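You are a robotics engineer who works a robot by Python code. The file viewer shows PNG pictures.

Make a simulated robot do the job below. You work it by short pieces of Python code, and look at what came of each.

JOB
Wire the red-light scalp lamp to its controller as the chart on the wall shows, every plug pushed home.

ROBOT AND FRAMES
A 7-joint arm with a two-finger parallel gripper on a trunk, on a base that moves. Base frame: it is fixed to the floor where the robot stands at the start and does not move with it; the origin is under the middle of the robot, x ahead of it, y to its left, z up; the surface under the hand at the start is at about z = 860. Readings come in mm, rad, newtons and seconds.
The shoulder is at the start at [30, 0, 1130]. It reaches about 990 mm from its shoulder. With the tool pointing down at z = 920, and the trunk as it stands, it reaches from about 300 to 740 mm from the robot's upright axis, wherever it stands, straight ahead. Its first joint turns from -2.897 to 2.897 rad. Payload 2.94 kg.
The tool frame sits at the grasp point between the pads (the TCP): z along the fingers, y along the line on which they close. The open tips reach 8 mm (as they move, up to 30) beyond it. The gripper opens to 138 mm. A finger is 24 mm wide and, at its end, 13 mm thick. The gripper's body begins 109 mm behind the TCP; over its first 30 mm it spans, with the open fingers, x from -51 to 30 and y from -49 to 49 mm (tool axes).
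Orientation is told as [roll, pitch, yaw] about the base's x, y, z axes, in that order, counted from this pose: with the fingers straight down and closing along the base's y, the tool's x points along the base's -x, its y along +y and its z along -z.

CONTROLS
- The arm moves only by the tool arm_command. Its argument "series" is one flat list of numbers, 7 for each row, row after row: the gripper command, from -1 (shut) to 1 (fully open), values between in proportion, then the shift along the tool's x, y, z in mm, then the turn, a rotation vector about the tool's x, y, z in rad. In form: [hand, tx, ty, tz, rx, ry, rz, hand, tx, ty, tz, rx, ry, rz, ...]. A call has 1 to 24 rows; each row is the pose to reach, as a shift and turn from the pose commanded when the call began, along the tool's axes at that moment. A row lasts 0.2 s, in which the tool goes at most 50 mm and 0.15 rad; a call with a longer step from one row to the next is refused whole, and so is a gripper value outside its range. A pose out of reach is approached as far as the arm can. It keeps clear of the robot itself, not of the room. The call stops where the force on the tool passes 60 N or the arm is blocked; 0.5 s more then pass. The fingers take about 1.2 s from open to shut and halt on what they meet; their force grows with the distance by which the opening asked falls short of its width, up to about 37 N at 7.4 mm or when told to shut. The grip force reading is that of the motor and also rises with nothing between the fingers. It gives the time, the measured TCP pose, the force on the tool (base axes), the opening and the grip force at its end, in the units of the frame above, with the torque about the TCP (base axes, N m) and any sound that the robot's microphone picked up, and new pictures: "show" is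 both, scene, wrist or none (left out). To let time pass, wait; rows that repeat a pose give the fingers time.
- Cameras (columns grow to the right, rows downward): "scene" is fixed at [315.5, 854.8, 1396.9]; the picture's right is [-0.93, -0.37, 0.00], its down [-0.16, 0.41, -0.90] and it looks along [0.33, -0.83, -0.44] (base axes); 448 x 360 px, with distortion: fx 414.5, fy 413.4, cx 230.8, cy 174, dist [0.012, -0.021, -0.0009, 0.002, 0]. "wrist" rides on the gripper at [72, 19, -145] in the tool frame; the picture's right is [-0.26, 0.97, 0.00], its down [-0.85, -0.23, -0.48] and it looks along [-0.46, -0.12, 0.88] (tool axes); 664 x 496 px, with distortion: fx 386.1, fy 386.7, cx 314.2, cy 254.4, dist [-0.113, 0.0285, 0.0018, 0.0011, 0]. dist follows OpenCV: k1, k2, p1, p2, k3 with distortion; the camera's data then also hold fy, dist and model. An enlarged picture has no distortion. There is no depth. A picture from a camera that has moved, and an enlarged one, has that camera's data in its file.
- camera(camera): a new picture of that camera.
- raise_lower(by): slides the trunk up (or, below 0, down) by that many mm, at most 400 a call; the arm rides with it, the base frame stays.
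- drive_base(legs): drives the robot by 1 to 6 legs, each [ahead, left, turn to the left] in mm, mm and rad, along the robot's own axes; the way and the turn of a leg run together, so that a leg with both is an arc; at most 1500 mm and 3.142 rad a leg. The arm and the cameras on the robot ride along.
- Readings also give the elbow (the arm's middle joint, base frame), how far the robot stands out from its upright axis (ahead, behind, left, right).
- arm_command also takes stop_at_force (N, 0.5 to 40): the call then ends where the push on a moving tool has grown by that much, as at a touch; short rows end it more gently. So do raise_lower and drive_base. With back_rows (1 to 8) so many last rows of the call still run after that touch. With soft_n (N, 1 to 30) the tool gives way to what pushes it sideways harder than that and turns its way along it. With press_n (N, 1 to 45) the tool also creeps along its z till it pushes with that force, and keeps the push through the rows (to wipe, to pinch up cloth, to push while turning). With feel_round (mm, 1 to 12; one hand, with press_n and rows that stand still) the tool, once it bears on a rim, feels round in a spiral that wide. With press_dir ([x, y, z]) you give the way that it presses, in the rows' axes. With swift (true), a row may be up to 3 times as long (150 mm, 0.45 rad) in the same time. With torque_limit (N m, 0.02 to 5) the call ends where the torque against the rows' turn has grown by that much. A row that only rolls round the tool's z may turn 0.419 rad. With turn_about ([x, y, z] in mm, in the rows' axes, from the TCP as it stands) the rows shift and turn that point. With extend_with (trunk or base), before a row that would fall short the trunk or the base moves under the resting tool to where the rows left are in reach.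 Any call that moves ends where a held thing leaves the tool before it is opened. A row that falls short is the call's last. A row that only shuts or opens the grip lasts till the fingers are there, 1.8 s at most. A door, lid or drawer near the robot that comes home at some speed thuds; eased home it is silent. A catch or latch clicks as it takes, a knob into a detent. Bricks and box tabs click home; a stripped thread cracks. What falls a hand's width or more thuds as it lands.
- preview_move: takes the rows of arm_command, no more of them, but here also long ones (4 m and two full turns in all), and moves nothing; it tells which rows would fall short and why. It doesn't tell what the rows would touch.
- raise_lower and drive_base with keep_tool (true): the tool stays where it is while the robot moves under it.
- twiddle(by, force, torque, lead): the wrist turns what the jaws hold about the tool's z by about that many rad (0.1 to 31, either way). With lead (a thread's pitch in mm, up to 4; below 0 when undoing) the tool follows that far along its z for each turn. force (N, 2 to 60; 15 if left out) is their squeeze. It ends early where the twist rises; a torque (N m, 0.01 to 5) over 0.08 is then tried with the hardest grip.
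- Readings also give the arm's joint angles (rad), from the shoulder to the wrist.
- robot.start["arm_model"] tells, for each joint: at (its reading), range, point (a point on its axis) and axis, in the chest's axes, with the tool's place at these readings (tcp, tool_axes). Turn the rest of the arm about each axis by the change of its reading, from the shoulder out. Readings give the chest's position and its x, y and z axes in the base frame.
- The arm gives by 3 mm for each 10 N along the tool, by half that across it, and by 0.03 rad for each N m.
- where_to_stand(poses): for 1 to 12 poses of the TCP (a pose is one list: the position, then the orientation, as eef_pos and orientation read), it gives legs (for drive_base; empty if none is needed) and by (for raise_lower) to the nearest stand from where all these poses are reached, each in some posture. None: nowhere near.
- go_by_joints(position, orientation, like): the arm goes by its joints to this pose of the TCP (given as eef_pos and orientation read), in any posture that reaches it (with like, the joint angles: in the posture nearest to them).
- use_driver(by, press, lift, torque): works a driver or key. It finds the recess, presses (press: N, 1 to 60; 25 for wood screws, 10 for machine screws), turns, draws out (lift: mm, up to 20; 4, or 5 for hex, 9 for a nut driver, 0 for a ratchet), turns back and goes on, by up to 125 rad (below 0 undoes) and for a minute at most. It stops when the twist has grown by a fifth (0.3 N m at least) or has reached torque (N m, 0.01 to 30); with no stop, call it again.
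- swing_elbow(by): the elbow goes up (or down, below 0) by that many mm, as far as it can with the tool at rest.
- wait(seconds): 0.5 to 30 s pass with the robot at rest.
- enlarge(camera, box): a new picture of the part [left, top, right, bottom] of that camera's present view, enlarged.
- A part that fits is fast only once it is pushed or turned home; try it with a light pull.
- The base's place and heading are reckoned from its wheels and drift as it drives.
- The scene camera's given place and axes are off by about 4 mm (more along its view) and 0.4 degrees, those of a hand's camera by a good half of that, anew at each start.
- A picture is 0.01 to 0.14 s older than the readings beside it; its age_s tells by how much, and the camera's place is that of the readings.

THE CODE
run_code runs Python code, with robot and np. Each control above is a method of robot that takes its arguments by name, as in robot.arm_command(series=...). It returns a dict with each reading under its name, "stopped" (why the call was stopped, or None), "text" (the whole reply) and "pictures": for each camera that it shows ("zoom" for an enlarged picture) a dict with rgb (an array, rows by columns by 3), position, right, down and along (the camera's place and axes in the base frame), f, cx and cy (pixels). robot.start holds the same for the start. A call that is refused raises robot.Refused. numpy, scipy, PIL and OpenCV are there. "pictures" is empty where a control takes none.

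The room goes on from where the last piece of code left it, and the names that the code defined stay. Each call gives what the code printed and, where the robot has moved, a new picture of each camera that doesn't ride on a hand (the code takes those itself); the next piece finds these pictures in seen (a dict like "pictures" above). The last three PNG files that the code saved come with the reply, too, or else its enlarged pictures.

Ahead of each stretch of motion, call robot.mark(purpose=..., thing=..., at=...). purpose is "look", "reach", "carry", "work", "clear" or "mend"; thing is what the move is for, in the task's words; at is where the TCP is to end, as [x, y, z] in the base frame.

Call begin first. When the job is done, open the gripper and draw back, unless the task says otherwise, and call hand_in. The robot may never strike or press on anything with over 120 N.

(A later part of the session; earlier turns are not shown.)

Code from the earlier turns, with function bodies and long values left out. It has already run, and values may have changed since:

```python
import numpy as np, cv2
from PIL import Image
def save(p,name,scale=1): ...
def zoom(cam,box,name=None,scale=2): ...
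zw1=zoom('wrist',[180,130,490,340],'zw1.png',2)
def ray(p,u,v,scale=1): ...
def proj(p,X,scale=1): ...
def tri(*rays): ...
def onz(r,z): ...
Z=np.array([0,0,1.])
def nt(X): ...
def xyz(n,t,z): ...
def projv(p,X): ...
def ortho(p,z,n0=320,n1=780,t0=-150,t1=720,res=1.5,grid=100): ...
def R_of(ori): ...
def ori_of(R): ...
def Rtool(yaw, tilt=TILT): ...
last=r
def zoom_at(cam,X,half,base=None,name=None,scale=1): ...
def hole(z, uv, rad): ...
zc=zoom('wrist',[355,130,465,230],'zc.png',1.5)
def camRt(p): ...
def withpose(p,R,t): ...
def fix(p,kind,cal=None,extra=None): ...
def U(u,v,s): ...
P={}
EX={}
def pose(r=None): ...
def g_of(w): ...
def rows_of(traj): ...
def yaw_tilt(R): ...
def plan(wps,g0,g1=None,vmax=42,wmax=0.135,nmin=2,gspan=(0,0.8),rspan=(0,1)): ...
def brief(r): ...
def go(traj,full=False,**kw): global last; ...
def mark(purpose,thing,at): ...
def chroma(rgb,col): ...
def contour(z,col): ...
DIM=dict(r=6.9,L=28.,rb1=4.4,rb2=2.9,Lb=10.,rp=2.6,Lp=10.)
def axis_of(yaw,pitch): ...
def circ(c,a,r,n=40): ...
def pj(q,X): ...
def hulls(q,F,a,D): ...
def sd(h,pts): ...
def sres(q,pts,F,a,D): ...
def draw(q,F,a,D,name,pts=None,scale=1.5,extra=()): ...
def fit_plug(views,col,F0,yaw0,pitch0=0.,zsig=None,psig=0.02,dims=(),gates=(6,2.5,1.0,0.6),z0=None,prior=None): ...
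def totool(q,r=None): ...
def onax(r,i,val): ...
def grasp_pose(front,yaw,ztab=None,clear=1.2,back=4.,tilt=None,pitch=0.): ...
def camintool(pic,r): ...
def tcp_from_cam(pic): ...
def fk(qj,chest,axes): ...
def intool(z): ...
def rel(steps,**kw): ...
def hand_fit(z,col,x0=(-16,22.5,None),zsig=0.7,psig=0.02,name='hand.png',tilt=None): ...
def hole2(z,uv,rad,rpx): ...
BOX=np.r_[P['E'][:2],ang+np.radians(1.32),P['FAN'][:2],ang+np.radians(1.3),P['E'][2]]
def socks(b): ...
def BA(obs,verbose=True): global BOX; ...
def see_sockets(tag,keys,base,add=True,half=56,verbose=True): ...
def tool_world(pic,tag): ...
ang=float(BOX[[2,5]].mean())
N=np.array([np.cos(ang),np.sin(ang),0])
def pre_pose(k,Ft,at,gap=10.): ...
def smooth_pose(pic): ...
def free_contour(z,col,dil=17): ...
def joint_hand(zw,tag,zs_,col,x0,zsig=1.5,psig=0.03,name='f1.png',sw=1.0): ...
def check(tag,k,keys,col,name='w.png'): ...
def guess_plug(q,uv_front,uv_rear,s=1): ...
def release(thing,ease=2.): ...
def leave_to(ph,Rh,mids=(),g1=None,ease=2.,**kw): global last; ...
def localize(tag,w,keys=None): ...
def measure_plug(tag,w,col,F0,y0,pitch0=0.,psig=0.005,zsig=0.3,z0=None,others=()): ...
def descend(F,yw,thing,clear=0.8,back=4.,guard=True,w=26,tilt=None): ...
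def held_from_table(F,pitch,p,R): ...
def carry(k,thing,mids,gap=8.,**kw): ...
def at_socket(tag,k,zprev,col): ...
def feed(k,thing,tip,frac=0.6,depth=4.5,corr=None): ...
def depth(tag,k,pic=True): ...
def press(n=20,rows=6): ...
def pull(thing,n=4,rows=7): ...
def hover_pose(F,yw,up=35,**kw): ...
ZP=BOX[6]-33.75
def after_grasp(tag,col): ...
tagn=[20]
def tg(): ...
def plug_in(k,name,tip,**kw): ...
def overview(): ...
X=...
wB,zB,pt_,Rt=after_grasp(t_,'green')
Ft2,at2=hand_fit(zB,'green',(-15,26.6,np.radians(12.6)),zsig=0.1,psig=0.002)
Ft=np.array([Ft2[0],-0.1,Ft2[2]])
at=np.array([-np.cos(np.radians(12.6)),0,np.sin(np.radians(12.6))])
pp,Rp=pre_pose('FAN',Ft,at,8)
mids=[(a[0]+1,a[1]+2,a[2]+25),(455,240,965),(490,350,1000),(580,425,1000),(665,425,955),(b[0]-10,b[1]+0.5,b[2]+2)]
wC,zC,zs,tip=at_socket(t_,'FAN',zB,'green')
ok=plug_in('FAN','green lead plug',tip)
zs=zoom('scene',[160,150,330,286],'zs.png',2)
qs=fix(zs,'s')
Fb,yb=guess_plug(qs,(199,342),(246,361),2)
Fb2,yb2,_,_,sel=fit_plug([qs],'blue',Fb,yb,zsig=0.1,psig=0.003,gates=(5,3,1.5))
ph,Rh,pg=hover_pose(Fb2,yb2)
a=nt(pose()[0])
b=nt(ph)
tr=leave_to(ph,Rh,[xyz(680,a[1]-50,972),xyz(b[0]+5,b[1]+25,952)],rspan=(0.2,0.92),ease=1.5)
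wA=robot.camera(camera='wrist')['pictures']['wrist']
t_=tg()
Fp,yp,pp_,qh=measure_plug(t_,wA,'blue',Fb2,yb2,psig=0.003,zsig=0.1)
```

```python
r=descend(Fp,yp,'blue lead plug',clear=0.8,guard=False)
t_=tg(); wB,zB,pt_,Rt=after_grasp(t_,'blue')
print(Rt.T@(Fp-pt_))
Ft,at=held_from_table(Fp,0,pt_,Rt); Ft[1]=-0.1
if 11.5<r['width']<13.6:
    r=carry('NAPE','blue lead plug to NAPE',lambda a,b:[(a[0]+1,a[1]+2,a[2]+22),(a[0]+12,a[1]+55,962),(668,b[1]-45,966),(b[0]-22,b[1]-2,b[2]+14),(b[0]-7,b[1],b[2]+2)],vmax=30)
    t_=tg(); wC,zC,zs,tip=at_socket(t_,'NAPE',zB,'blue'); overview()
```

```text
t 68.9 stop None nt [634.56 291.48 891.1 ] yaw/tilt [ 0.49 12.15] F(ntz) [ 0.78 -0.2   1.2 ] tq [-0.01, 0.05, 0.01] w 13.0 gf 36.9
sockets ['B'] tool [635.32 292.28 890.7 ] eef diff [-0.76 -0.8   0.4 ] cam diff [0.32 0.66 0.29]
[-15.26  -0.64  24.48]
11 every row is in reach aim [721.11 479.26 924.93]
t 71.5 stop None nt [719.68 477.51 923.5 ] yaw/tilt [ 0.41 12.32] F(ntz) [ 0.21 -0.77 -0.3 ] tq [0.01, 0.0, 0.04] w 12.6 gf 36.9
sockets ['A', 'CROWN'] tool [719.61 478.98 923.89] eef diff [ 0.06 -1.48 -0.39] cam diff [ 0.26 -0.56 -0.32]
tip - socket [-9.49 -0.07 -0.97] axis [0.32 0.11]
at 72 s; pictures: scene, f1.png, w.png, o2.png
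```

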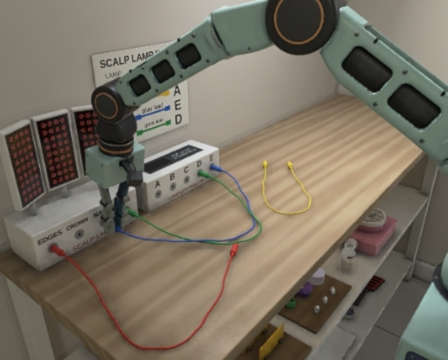

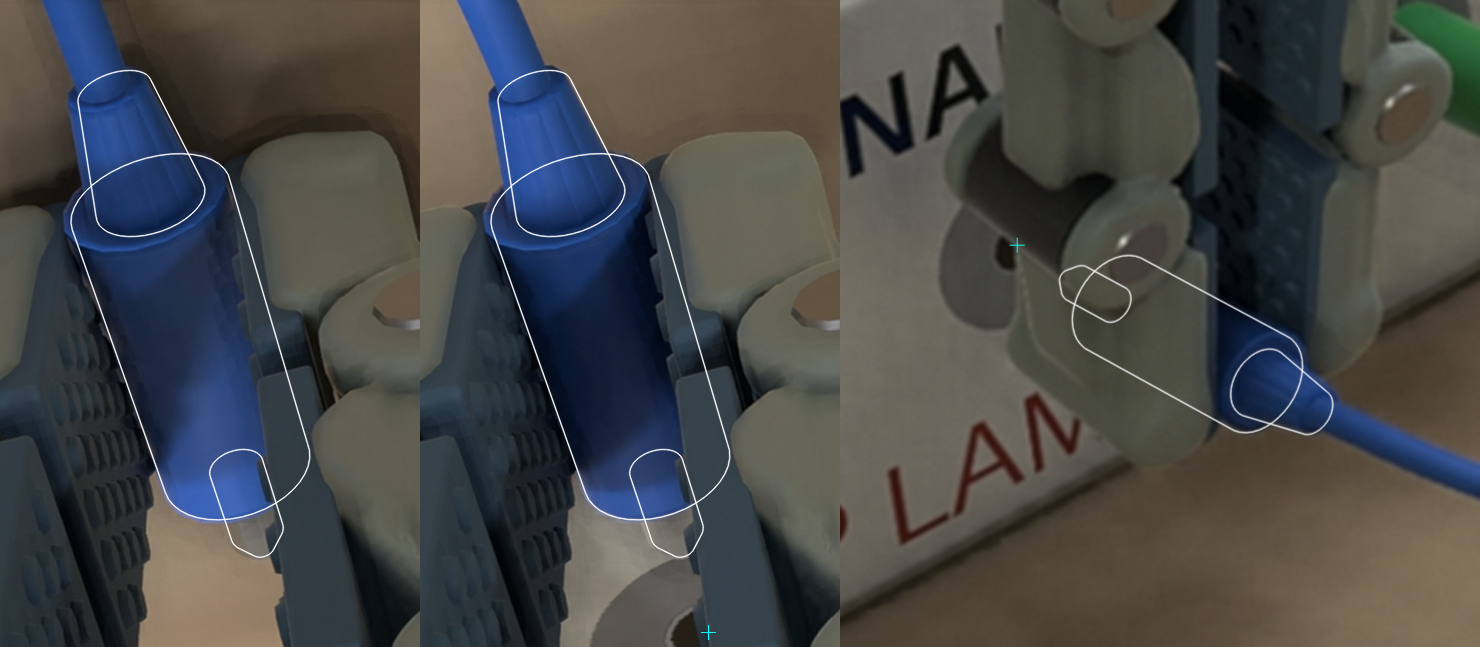

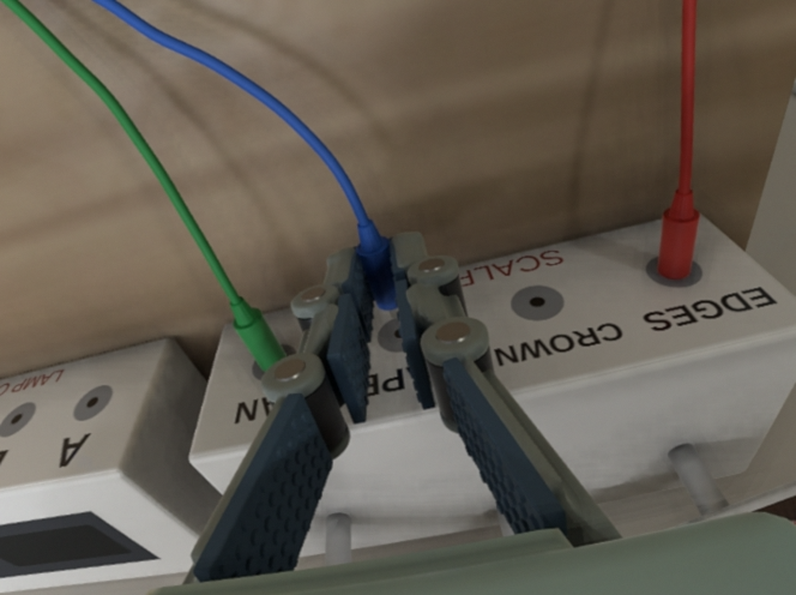

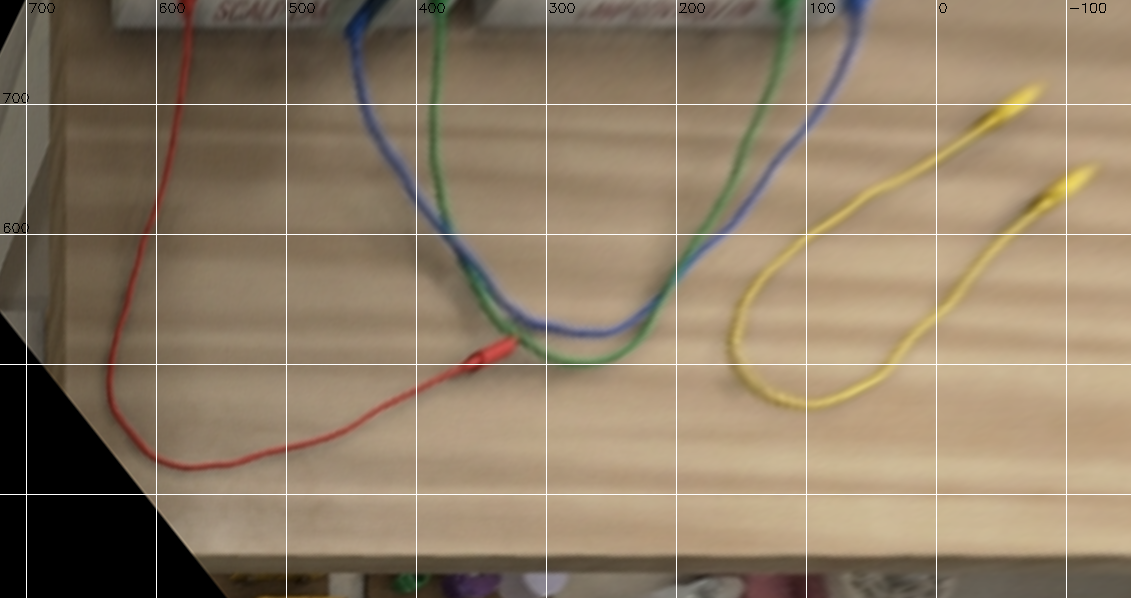

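```python
ok=plug_in('NAPE','blue lead plug',tip,corr=0.2*Z); print(ok)
zs=zoom('scene',[195,215,270,275],'zs.png',2); overview()
```

```text
t 73.0 stop None nt [731.46 478.   923.9 ] yaw/tilt [ 0.2  12.09] F(ntz) [-4.95 -1.24  3.6 ] tq [-0.03, 0.08, -0.03] w 12.6 gf 36.3
sockets ['A', 'CROWN'] tool [732.54 479.3  924.32] eef diff [-1.08 -1.29 -0.42] cam diff [0.21 0.22 0.19]
front - socket [-6.13 -0.02 -0.63]
t 74.5 stop None nt [738.46 478.55 925.  ] yaw/tilt [ 0.13 11.17] F(ntz) [-18.75  -2.7    4.1 ] tq [0.05, 0.28, -0.1] w 12.6 gf 36.7
['heard: snap']
sockets ['CROWN'] tool [738.91 479.07 925.72] eef diff [-0.46 -0.51 -0.72] cam diff [ 0.59 -0.74  0.49]
front - socket [-0.18 -0.48  0.36]
t 76.0 stop None nt [737.27 478.34 923.6 ] yaw/tilt [ 0.2  12.66] F(ntz) [ 3.13 -1.22  1.  ] tq [-0.09, -0.08, -0.04] w 12.6 gf 36.3
[]
sockets ['A', 'CROWN'] tool [738.25 479.17 924.3 ] eef diff [-0.98 -0.83 -0.7 ] cam diff [ 0.08 -1.73  1.15]
front - socket [-0.27 -0.05 -0.49]
True
at 76 s; pictures: scene, w.png, zs.png, o2.png
```

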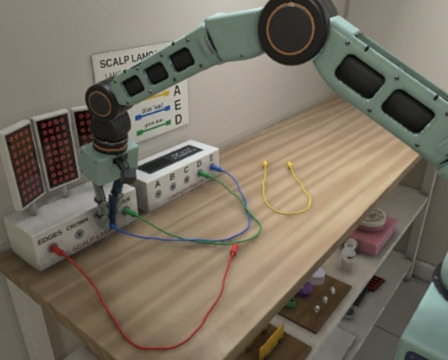

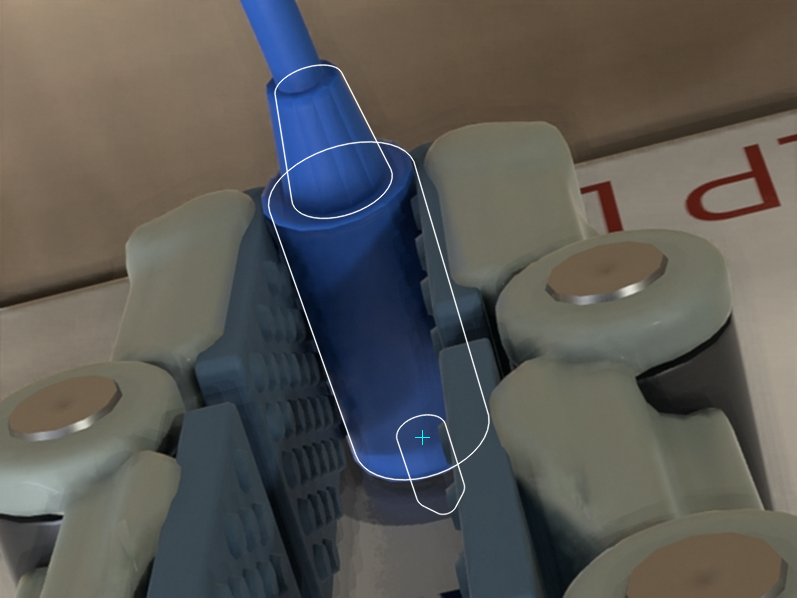

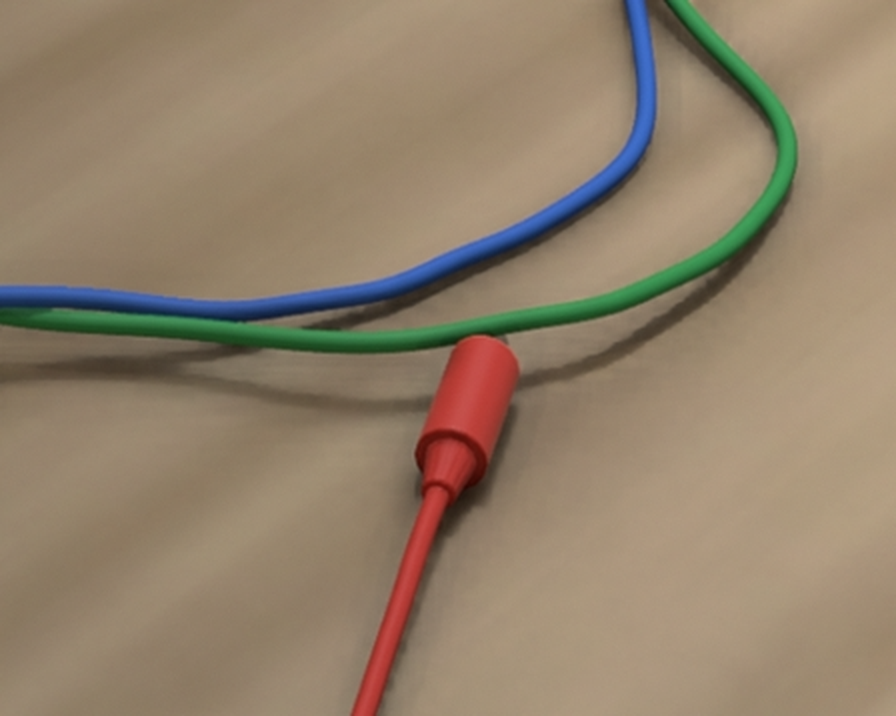

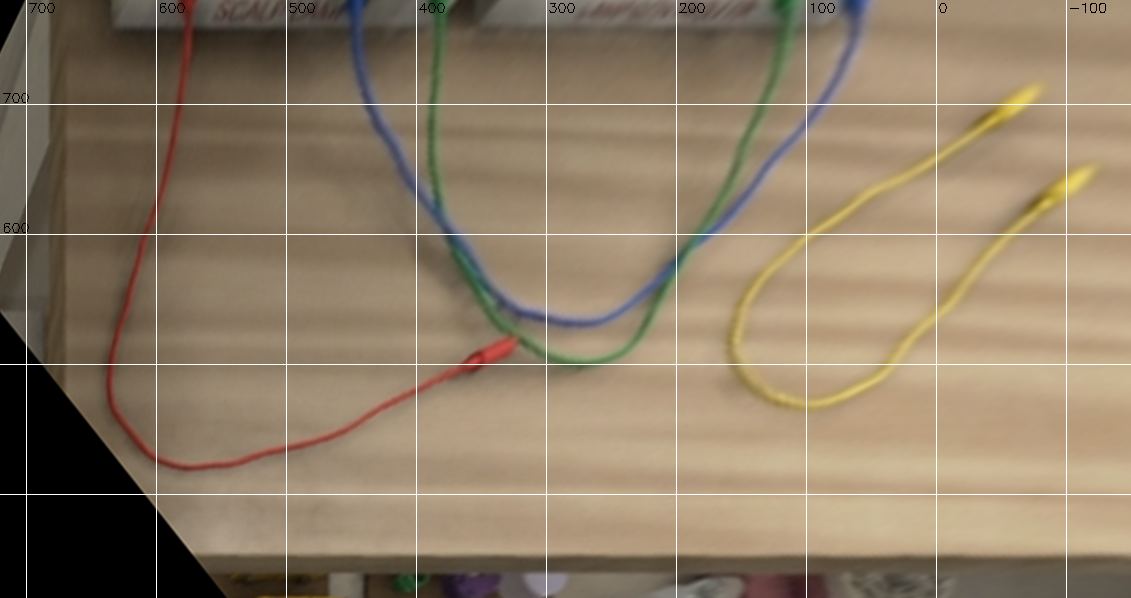

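```python
qs=fix(zs,'s'); qc=fix(zc,'w1',extra=EX['w1'])
Fr,yr=guess_plug(qc,(282,307),(412,200),1.5)
Fr2,yr2,_,_,sel=fit_plug([qc],'red',Fr,yr,zsig=0.1,psig=0.003,gates=(4,2,1))
Fr2,yr2,_,_,sel=fit_plug([qs,qc],'red',Fr2,yr2,zsig=0.1,psig=0.003,gates=(4,2,1))
ph,Rh,pg=hover_pose(Fr2,yr2,up=40); print(nt(ph),nt(pg))
last['eef_pos']=list(pose()[0]-1.5*N)
a=nt(pose()[0]); b=nt(ph)
tr=leave_to(ph,Rh,[xyz(660,a[1]-25,980),xyz(b[0]+25,b[1]+20,960)],rspan=(0.15,0.92),ease=1.5)
print(len(tr),robot.preview_move(series=rows_of(tr))['text'])
mark('reach','red lead plug',pg)
r=go(tr)
wA=robot.camera(camera='wrist')['pictures']['wrist']; save(wA,'w.png',1.2); t_=tg()
localize(t_,wA)
Fp,yp,pp_,qh=measure_plug(t_,wA,'red',Fr2,yr2,psig=0.003,zsig=0.1)
zz=zoom('wrist',[240,130,440,280],'z.png',1.5); qz=fix(zz,t_,extra=EX.get(t_))
```

```text
fit [510.41 333.71 870.5 ] yaw -64.53 pitch -0.09 {} rms [0.226] [327]
fit [510.28 333.64 870.56] yaw -64.67 pitch 0.19 {} rms [0.262, 0.25] [408, 327]
[497.85 359.91 930.16] [501.4  352.39 891.04]
15 every row is in reach
t 79.6 stop None nt [496.28 359.79 931.  ] yaw/tilt [-64.61  11.92] F(ntz) [-0.16  0.58  0.1 ] tq [-0.02, 0.01, 0.03] w 32.0 gf 0.1
sockets ['B', 'C'] tool [496.37 360.17 931.3 ] eef diff [-0.09 -0.38 -0.3 ] cam diff [-0.1   0.39 -0.08]
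fit [510.25 333.35 870.51] yaw -64.91 pitch 0.06 {} rms [0.207] [270]
at 80 s; pictures: scene, socks.png, f1.png, z.png
```

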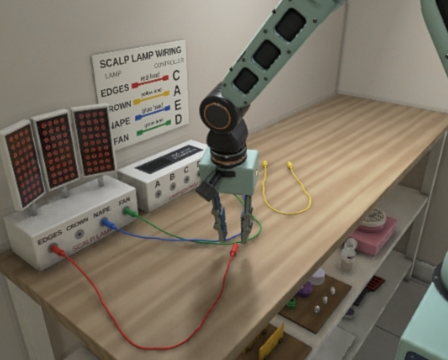

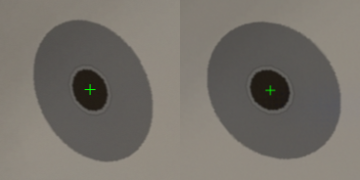

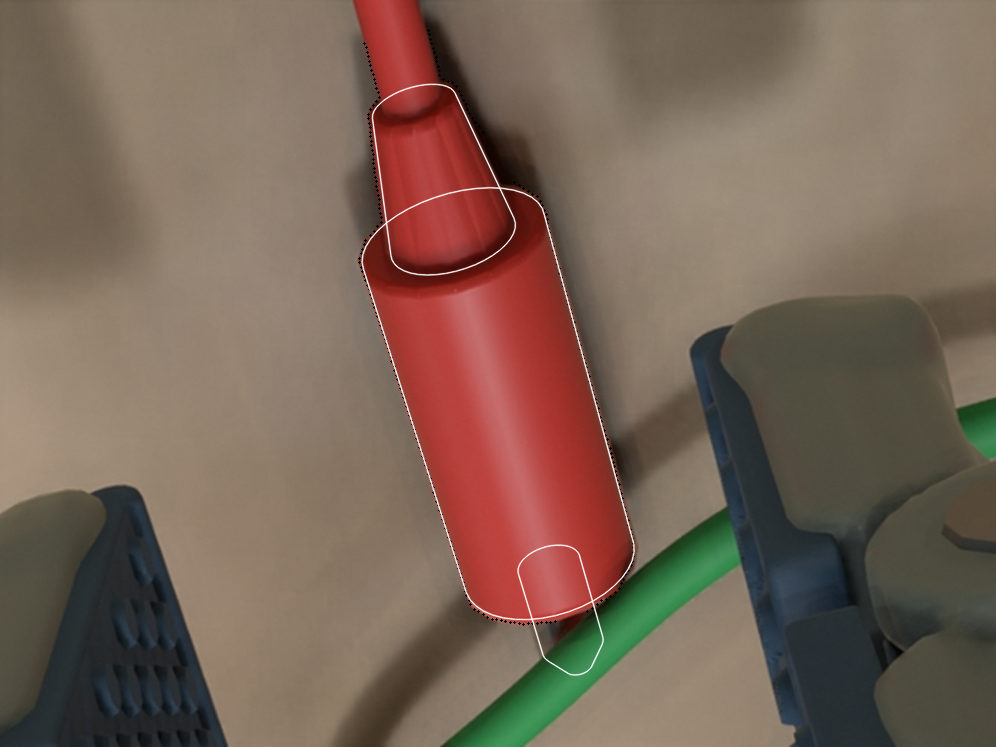

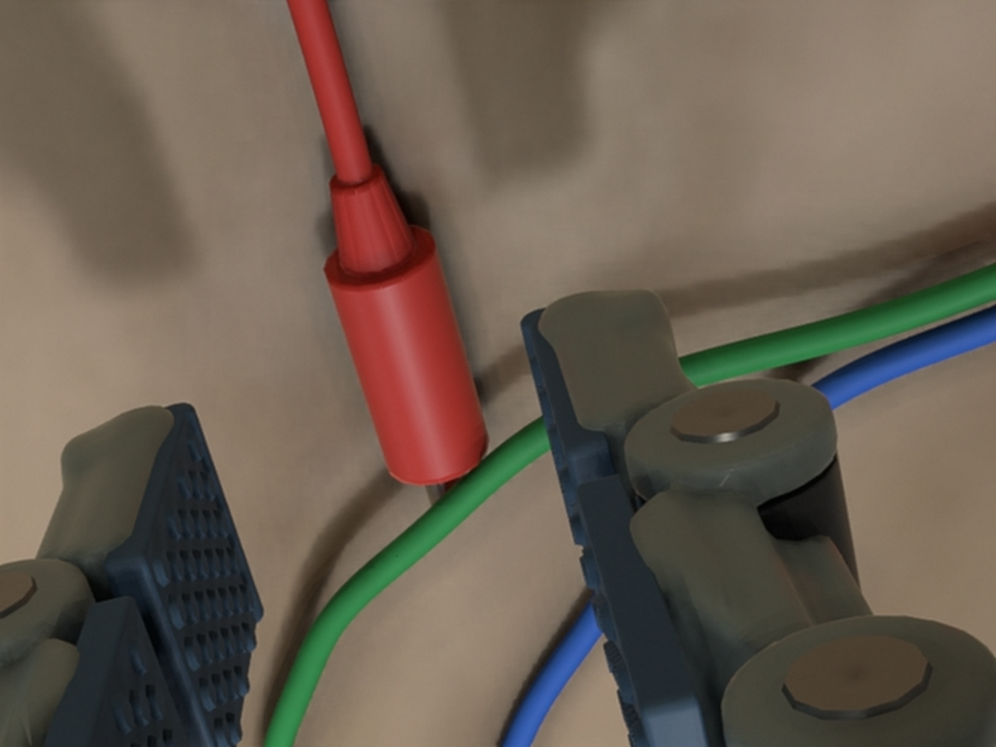

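```python
h=axis_of(yp,0); l=np.cross(Z,h)
for uv in [(280,740),(340,610),(445,515),(490,472),(540,435),(690,370),(850,325),(990,280)]:
    print(uv,[(round((X:=onz(ray(qz,*uv,1.5),ZP+dz)-Fp)@h,1),round(X@l,1)) for dz in (0,5,9)])
# triangulate the green lead with the scene view
cs_=np.argwhere(chroma(zs['rgb'],'green')>1.2)[:,::-1]
for uv in [(340,610),(445,515),(540,435),(690,370),(850,325)]:
    o_,d_=ray(qz,*uv,1.5); best=[]
    for dz in np.arange(-5,20,0.5):
        X=onz((o_,d_),ZP+dz); e=proj(qs,X); col=cs_[cs_[:,0]==int(round(e[0]))]
        if len(col): best.append((abs(col[:,1].mean()-e[1]),dz,round((X-Fp)@h,1),round((X-Fp)@l,1)))
    print(uv,min(best))
```

```text
(280, 740) [(np.float64(41.1), np.float64(-32.1)), (np.float64(36.6), np.float64(-30.7)), (np.float64(32.9), np.float64(-29.7))]
(340, 610) [(np.float64(21.1), np.float64(-18.0)), (np.float64(17.0), np.float64(-17.0)), (np.float64(13.8), np.float64(-16.3))]
(445, 515) [(np.float64(10.0), np.float64(-1.3)), (np.float64(6.3), np.float64(-0.8)), (np.float64(3.3), np.float64(-0.4))]
(490, 472) [(np.float64(5.2), np.float64(5.6)), (np.float64(1.5), np.float64(5.9)), (np.float64(-1.3), np.float64(6.1))]
(540, 435) [(np.float64(1.5), np.float64(12.6)), (np.float64(-2.0), np.float64(12.7)), (np.float64(-4.8), np.float64(12.8))]
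(690, 370) [(np.float64(-2.5), np.float64(31.6)), (np.float64(-5.9), np.float64(31.2)), (np.float64(-8.7), np.float64(30.9))]
(850, 325) [(np.float64(-3.4), np.float64(50.6)), (np.float64(-6.8), np.float64(49.8)), (np.float64(-9.5), np.float64(49.1))]
(990, 280) [(np.float64(-4.8), np.float64(66.9)), (np.float64(-8.2), np.float64(65.6)), (np.float64(-10.9), np.float64(64.6))]
(340, 610) (np.float64(0.03628053457561009), np.float64(3.0), np.float64(18.7), np.float64(-17.4))
(445, 515) (np.float64(0.10229452450823828), np.float64(4.5), np.float64(6.6), np.float64(-0.8))
(540, 435) (np.float64(0.04231974462737753), np.float64(5.0), np.float64(-2.0), np.float64(12.7))
(690, 370) (np.float64(0.2539500906316903), np.float64(5.0), np.float64(-5.9), np.float64(31.2))
(850, 325) (np.float64(0.26759762188510194), np.float64(3.0), np.float64(-5.4), np.float64(50.1))
at 80 s; pictures: none, as the robot has not moved
```

```python
r=descend(Fp,yp,'red lead plug',clear=0.8,back=6.5,guard=False,w=23)
t_=tg(); wB,zB,pt_,Rt=after_grasp(t_,'red')
print(Rt.T@(Fp-pt_))
Ft,at=held_from_table(Fp,0,pt_,Rt); Ft[1]=-0.1
_=draw(intool(zB),Ft,at,DIM,'hand.png')
```

```text
t 81.7 stop None nt [500.54 352.87 891.8 ] yaw/tilt [-64.62  11.69] F(ntz) [ 0.53 -0.06  1.6 ] tq [0.0, -0.04, -0.02] w 12.6 gf 36.6
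sockets [] tool [503.76 352.94 891.83] eef diff [-3.21 -0.07 -0.03] cam diff [-0.42 -0.04  0.2 ]
[-16.3   -1.27  25.38]
at 82 s; pictures: scene, socks.png, hand.png
```

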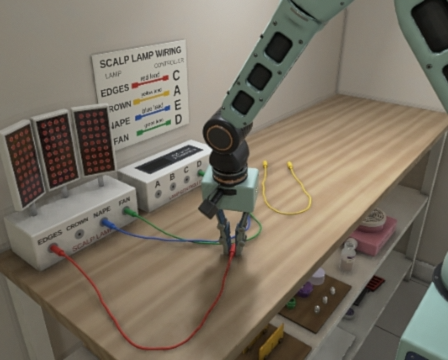

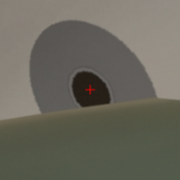

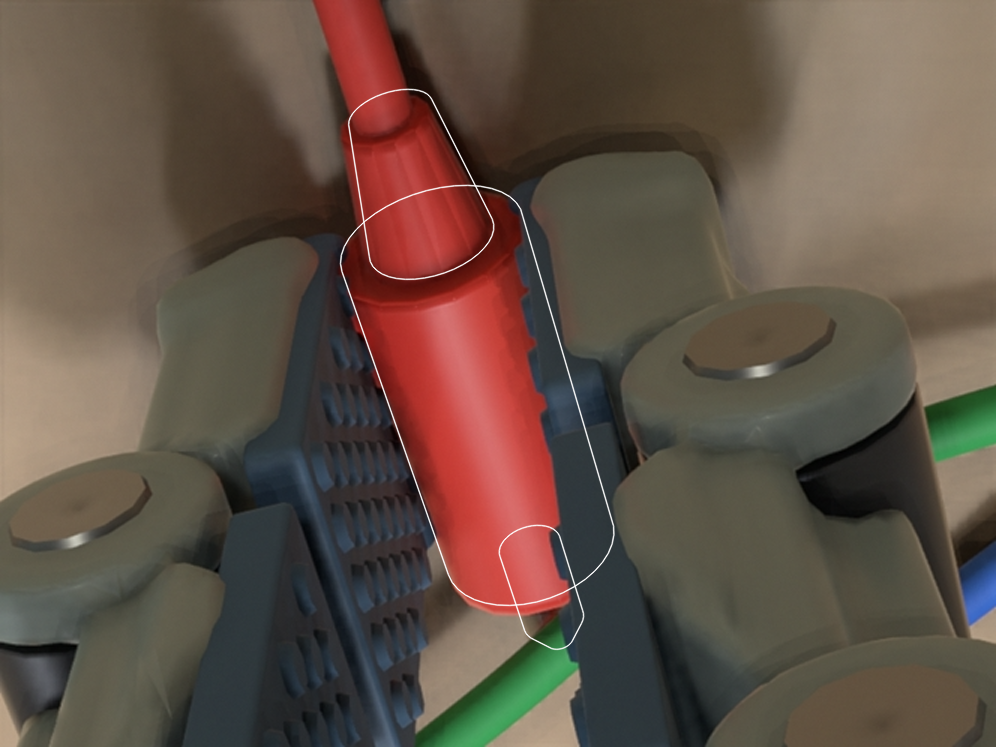

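```python
Ft2,at2=hand_fit(zB,'red',(-17,25.2,np.radians(11.8)),zsig=0.1,psig=0.002)
Ft=np.array([Ft2[0],0.1,Ft2[2]])
hn=nt(h)
def mids(a,b):
    return [a-hn*10+[0,0,2],a-hn*17+[0,0,18],a+[5,-5,70],(565,275,985),(655,b[1]+6,965),(b[0]-22,b[1]+0.5,b[2]+12),(b[0]-7,b[1],b[2]+1.5)]
pp,Rp=pre_pose('C',Ft,at,8); a=nt(pose()[0]); b=nt(pp); p0,R=pose()
head=[(-1,p0-h*8+1.5*Z,R),(-1,p0-h*16+6*Z,R)]
keep=last; last=dict(last); last['eef_pos']=list(head[-1][1])
tr=head+plan([xyz(*m) for m in [a-hn*18+[0,0,30],a+[8,-10,75],(570,272,985),(655,b[1]+6,965),(b[0]-22,b[1]+0.5,b[2]+12),(b[0]-7,b[1],b[2]+1.5)]]+[(pp,Rp)],-1,vmax=32,wmax=0.12,rspan=(0.1,0.8)); last=keep
t=robot.preview_move(series=rows_of(tr))['text']; print(len(tr),t,nt(pp)); assert 'every row' in t
mark('carry','red lead plug to C',pp); r=go(tr)
t_=tg(); wC,zC,zs,tip=at_socket(t_,'C',zB,'red'); overview()
```

```text
in hand [-16.    -0.32  25.17] pitch 11.768584852929457 yaw 0.30789644801438676 rms 0.23916580604046925 461
16 every row is in reach [720.48 219.09 925.62]
t 85.4 stop None nt [717.31 220.86 925.9 ] yaw/tilt [-0.08 11.52] F(ntz) [-0.57 -0.57 -0.4 ] tq [0.01, 0.05, -0.01] w 12.6 gf 37.0
sockets ['A', 'B'] tool [718.89 221.16 925.58] eef diff [-1.59 -0.31  0.32] cam diff [-0.62 -0.5   0.13]
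tip - socket [-9.61  1.91 -0.08] axis [-0.19 -0.1 ]
at 85 s; pictures: scene, f1.png, w.png, o2.png
```

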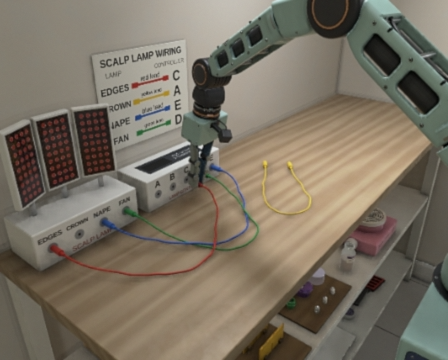

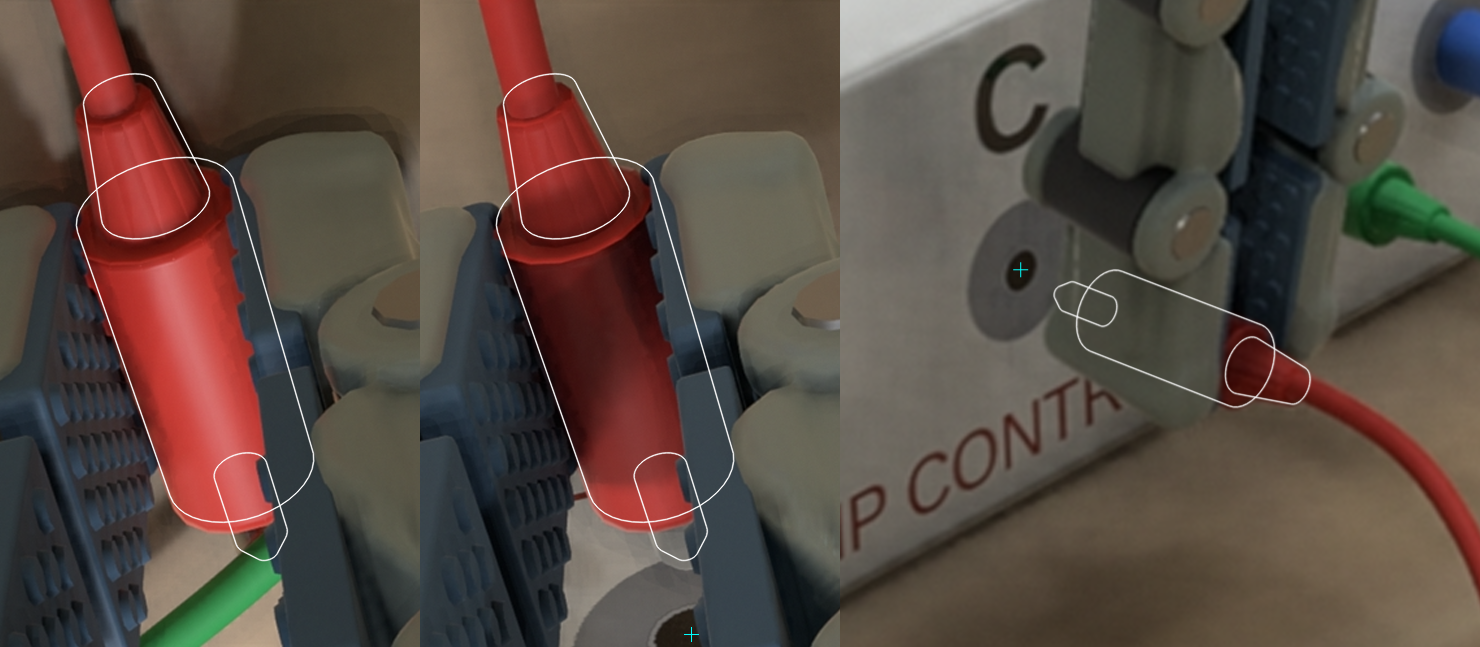

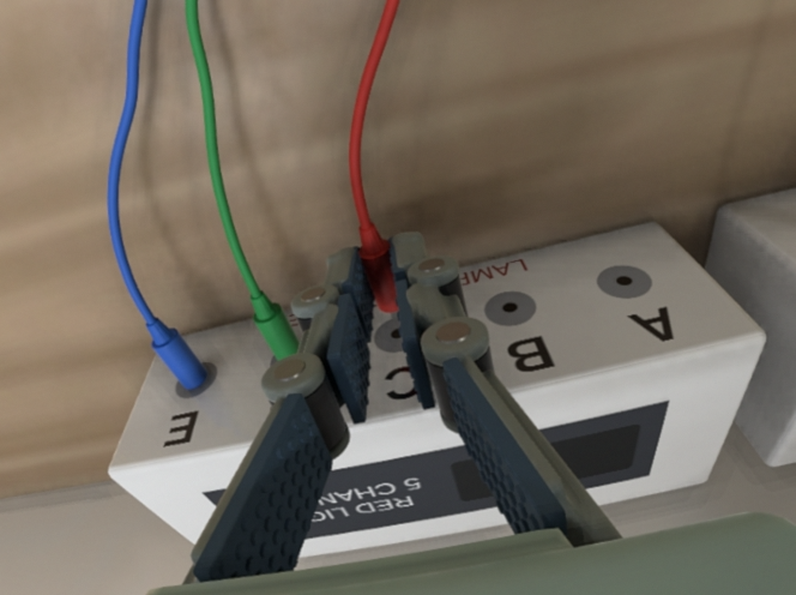

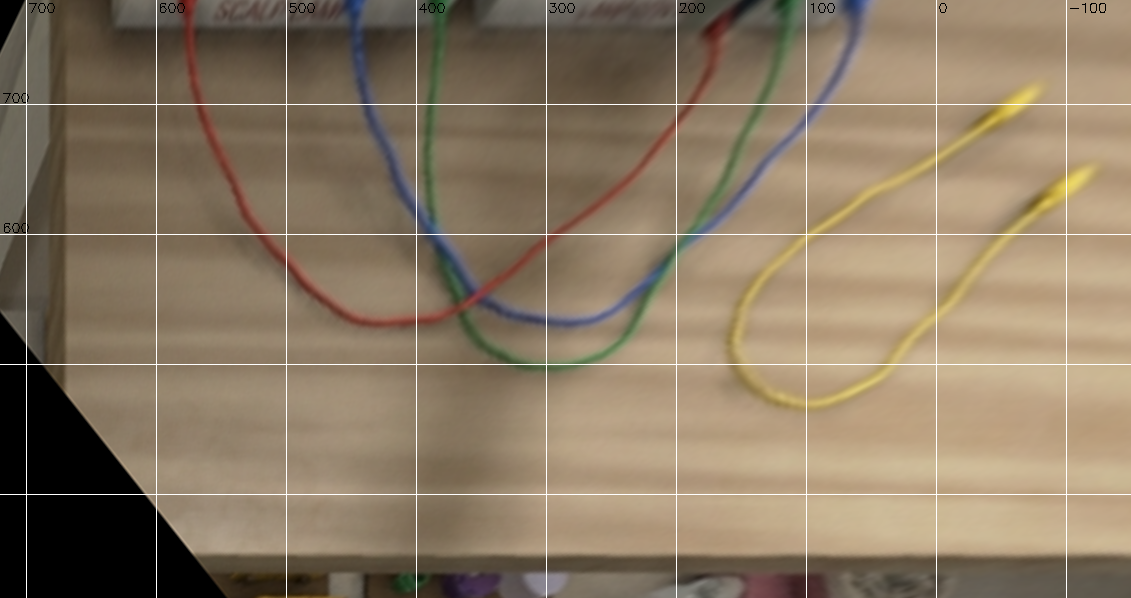

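```python
Ft=Ft+at*0.9; tip=tip+0.9*N
ok=plug_in('C','red lead plug',tip,frac=0.9); print(ok)
zs=zoom('scene',[245,150,320,210],'zs.png',2); overview()
```

```text
t 86.7 stop None nt [729.54 216.61 924.6 ] yaw/tilt [-0.12 11.34] F(ntz) [-5.38 -0.42  3.3 ] tq [0.02, 0.07, 0.01] w 12.6 gf 36.5
sockets ['A', 'B'] tool [730.47 219.06 925.82] eef diff [-0.93 -2.45 -1.22] cam diff [-0.55 -0.42 -0.41]
front - socket [-6.75 -0.2   0.05]
t 88.1 stop None nt [737.03 218.43 925.7 ] yaw/tilt [-0.25 10.37] F(ntz) [-18.04  -0.33   3.3 ] tq [0.15, 0.33, -0.06] w 12.4 gf 37.0
['heard: snap']
sockets ['A', 'B'] tool [737.52 219.13 925.88] eef diff [-0.49 -0.71 -0.18] cam diff [ 0.26 -1.34 -0.62]
front - socket [-0.01 -0.11 -0.13]
t 89.7 stop None nt [733.82 218.8  925.6 ] yaw/tilt [-0.19 11.92] F(ntz) [ 3.89 -0.19  0.8 ] tq [-0.01, -0.12, -0.03] w 12.4 gf 36.9
[]
sockets ['A', 'B'] tool [735.63 219.01 925.27] eef diff [-1.81 -0.21  0.33] cam diff [-1.19 -1.97  0.41]
front - socket [-1.34 -0.16 -0.21]
True
at 90 s; pictures: scene, w.png, zs.png, o2.png
```

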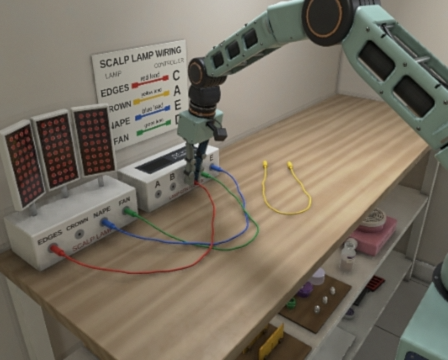

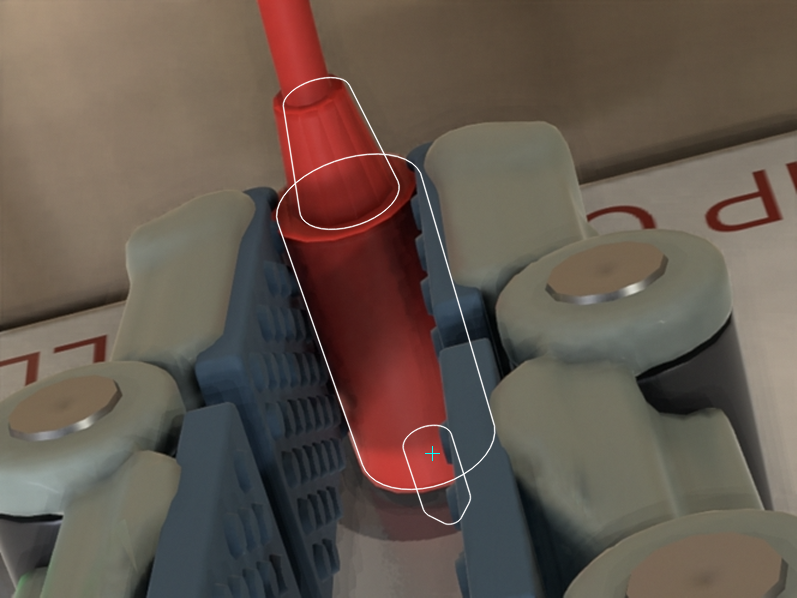

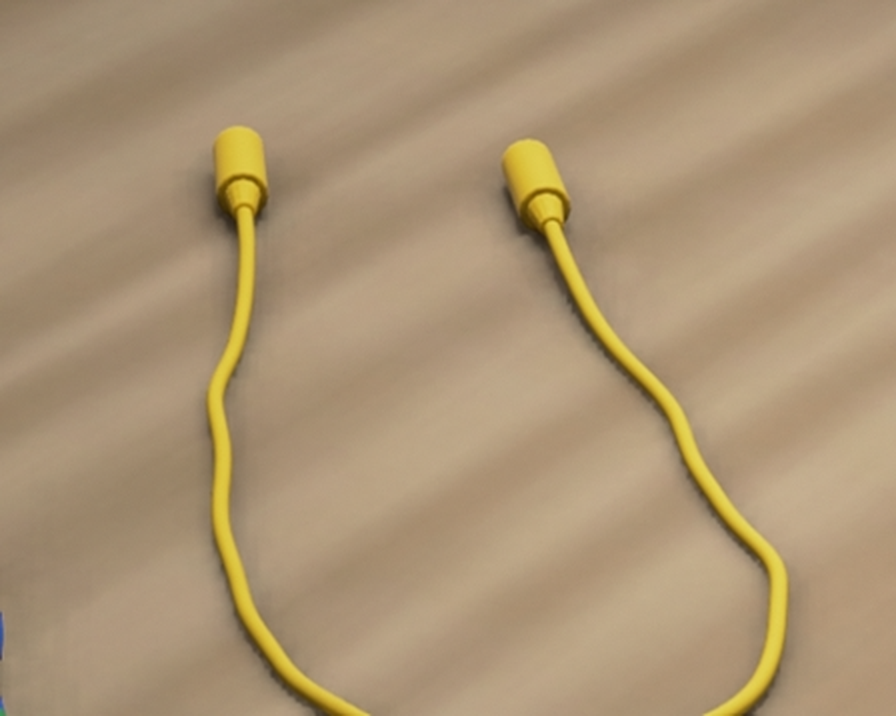

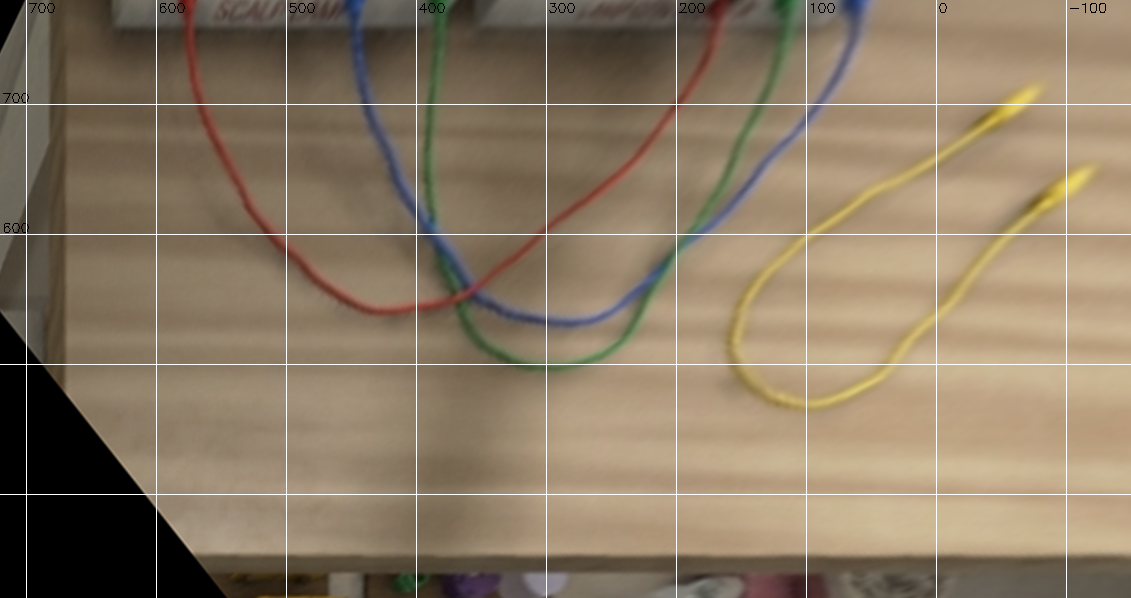

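```python
t_='w%d'%tagn[0]
wN=robot.camera(camera='wrist')['pictures']['wrist']; qb=fix(wN,t_,extra=EX.get(t_))
ims=[]
for k,col in (('E','blue'),('D','green')):
    z=zoom_at('wrist',P[k]-18*N,56,qb); q=fix(z,t_,extra=EX.get(t_))
    F,yw,pt,D,sel=fit_plug([q],col,P[k].copy(),ang,zsig=0.05,psig=0.003,gates=(2.5,1.2,0.6)); print(k,nt(F-P[k]))
    ims.append(draw(q,P[k],N,DIM,None,scale=1.3)[:,130:730])
Image.fromarray(np.hstack(ims)).save('f1.png')
```

```text
fit [758.   118.6  904.15] yaw -0.32 pitch 0.08 {} rms [0.189] [285]
E [-0.62 -0.47  0.  ]
fit [758.   168.73 904.15] yaw 0.1 pitch 0.07 {} rms [0.18] [278]
D [-0.66 -0.34  0.  ]
at 90 s; pictures: f1.png
```

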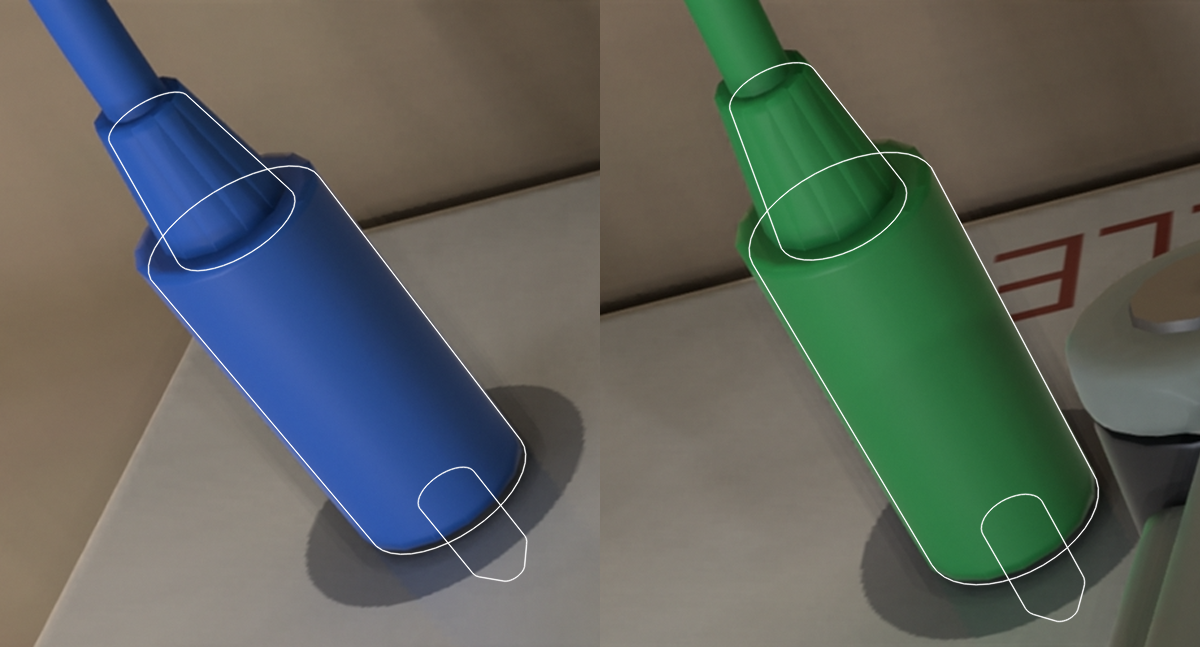

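```python
qs=fix(zs,'s'); q0=fix(zw1,'w0',extra=EX['w0']); ZP=BOX[6]-33.75; ZT=ZP-6.3
Fy,yy=guess_plug(q0,(243,858),(306,821),2)
Fy2,yy2,_,_,sel=fit_plug([q0],'yellow',Fy,yy,zsig=0.1,psig=0.003,gates=(4,2,1))
Fy2,yy2,_,_,sel=fit_plug([q0,qs],'yellow',Fy2,yy2,zsig=0.1,psig=0.003,gates=(4,2,1))
ph,Rh,pg=hover_pose(Fy2,yy2); print(nt(ph),nt(pg))
def leave_to(ph,Rh,mids=(),g1=None,ease=2.,seat=0.,**kw):
    global last
    p0,R=pose(); g=g_of(28); g1=g_of(32) if g1 is None else g1
    head=([(-1,p0+seat*N,R)] if seat else [])+[(g_of(20),p0+max(ease,seat)*N,R),(g,p0+ease*N,R),(g,p0+ease*N-9*R[:,2]-1*N,R)]
    keep=last; last=dict(last); last['eef_pos']=list(head[-1][1])
    tr=plan([p0-36*R[:,2]-10*N]+list(mids)+[(ph,Rh)],g,g1,gspan=(0.2,0.8),**kw); last=keep
    return head+tr
last['eef_pos']=list(pose()[0]-2*N)
a=nt(pose()[0]); b=nt(ph)
tr=leave_to(ph,Rh,[xyz(690,a[1]-60,985),xyz(b[0]+2,b[1]+45,960)],rspan=(0.15,0.92),ease=2,seat=3.5)
print(len(tr),robot.preview_move(series=rows_of(tr))['text'])
mark('reach','yellow lead plug',pg)
r=go(tr)
wA=robot.camera(camera='wrist')['pictures']['wrist']; save(wA,'w.png',1.2); t_=tg()
localize(t_,wA)
Fp,yp,pp_,qh=measure_plug(t_,wA,'yellow',Fy2,yy2,psig=0.003,zsig=0.1)
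```

```text
fit [697.7  -56.43 870.41] yaw -52.17 pitch 0.06 {} rms [0.299] [216]
fit [697.31 -56.77 870.89] yaw -53.17 pitch 0.22 {} rms [0.365, 0.511] [216, 231]
[680.51 -34.34 925.2 ] [684.87 -40.16 890.97]
14 every row is in reach
t 93.1 stop None nt [681.05 -33.47 921.5 ] yaw/tilt [-53.24  11.52] F(ntz) [ 0.03 -0.51 -0.8 ] tq [-0.01, -0.04, -0.02] w 32.2 gf 0.1
sockets [] tool [680.81 -33.9  923.37] eef diff [ 0.24  0.42 -1.87] cam diff [-0.41 -0.09  0.23]
fit [698.22 -60.83 870.46] yaw -53.91 pitch 0.07 {} rms [0.233] [251]
at 93 s; pictures: scene, w.png, f1.png
```

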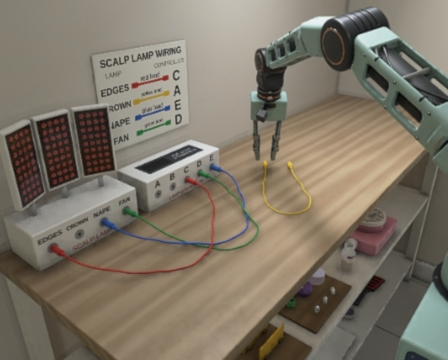

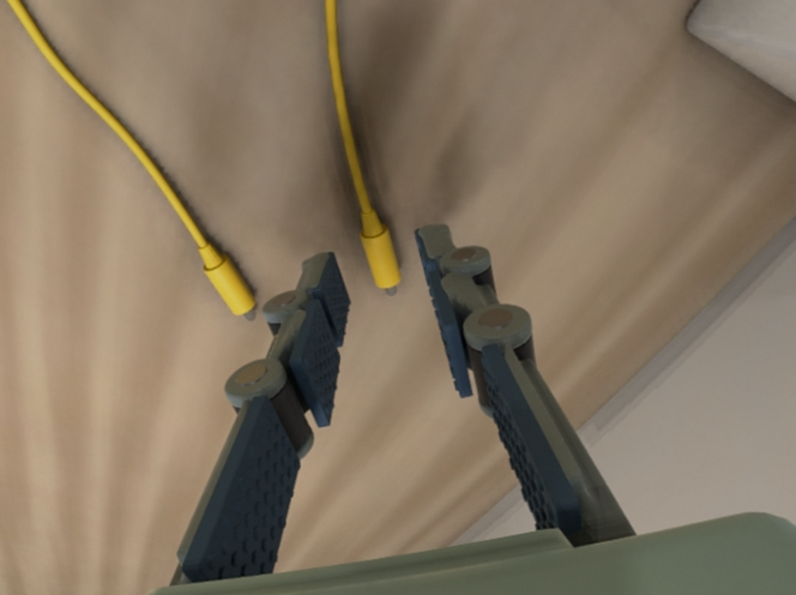

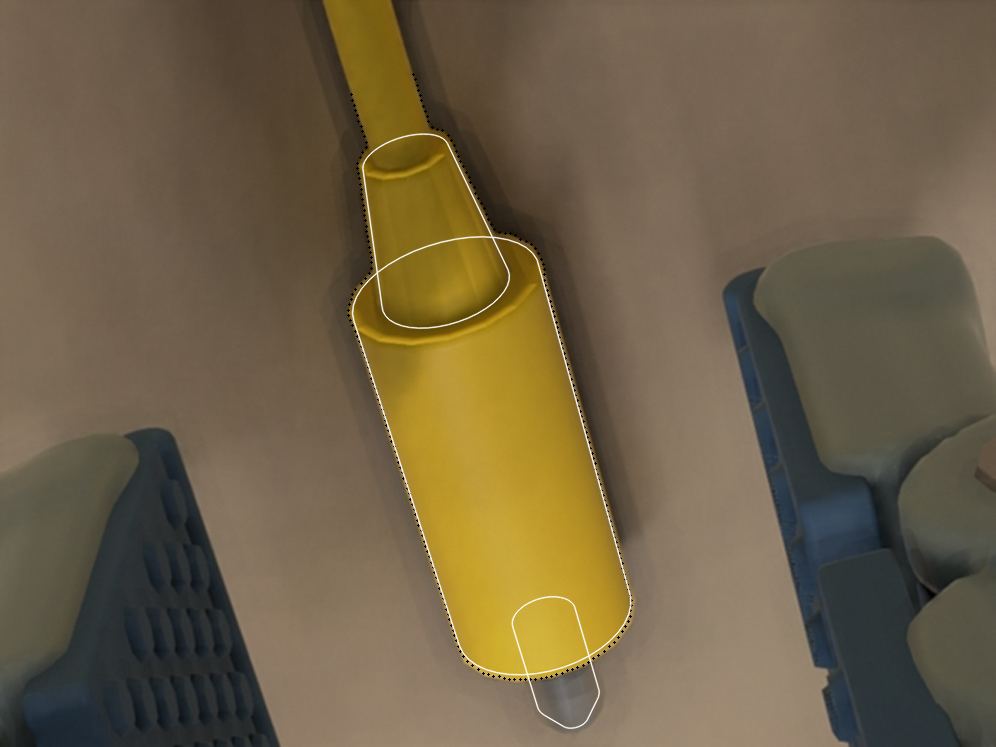

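```python
pf,_=fk(r['joint angles'],[118.6,304.2,1130.3],r['chest axes']); print('fk',nt(pf),'used',nt(pose()[0]))
r=descend(Fp,yp,'yellow lead plug',clear=0.8,guard=False)
t_=tg(); wB,zB,pt_,Rt=after_grasp(t_,'yellow')
pf,_=fk(r['joint angles'],[118.6,304.2,1130.3],r['chest axes']); print('fk',nt(pf))
print(Rt.T@(Fp-pt_))
Ft,at=held_from_table(Fp,0,pt_,Rt); Ft[1]=-0.1
Ft2,at2=hand_fit(zB,'yellow',(Ft[0],Ft[2],np.arctan2(at[2],-at[0])),zsig=0.1,psig=0.002)
```

```text
fk [680.08 -32.62 921.14] used [681.07 -33.65 922.69]
t 94.8 stop None nt [686.73 -44.89 892.2 ] yaw/tilt [-53.61  12.09] F(ntz) [1.42 0.49 2.2 ] tq [0.05, 0.01, 0.04] w 12.9 gf 37.0
sockets [] tool [686.63 -43.57 893.96] eef diff [ 0.1  -1.31 -1.76] cam diff [-0.41 -0.08  0.22]
fk [686.19 -45.21 892.99]
[-14.9   -0.76  26.59]
in hand [-13.44   0.2   26.58] pitch 12.11493589928725 yaw 1.5008134510402065 rms 0.20759432440975148 399
at 95 s; pictures: scene, hand.png
```

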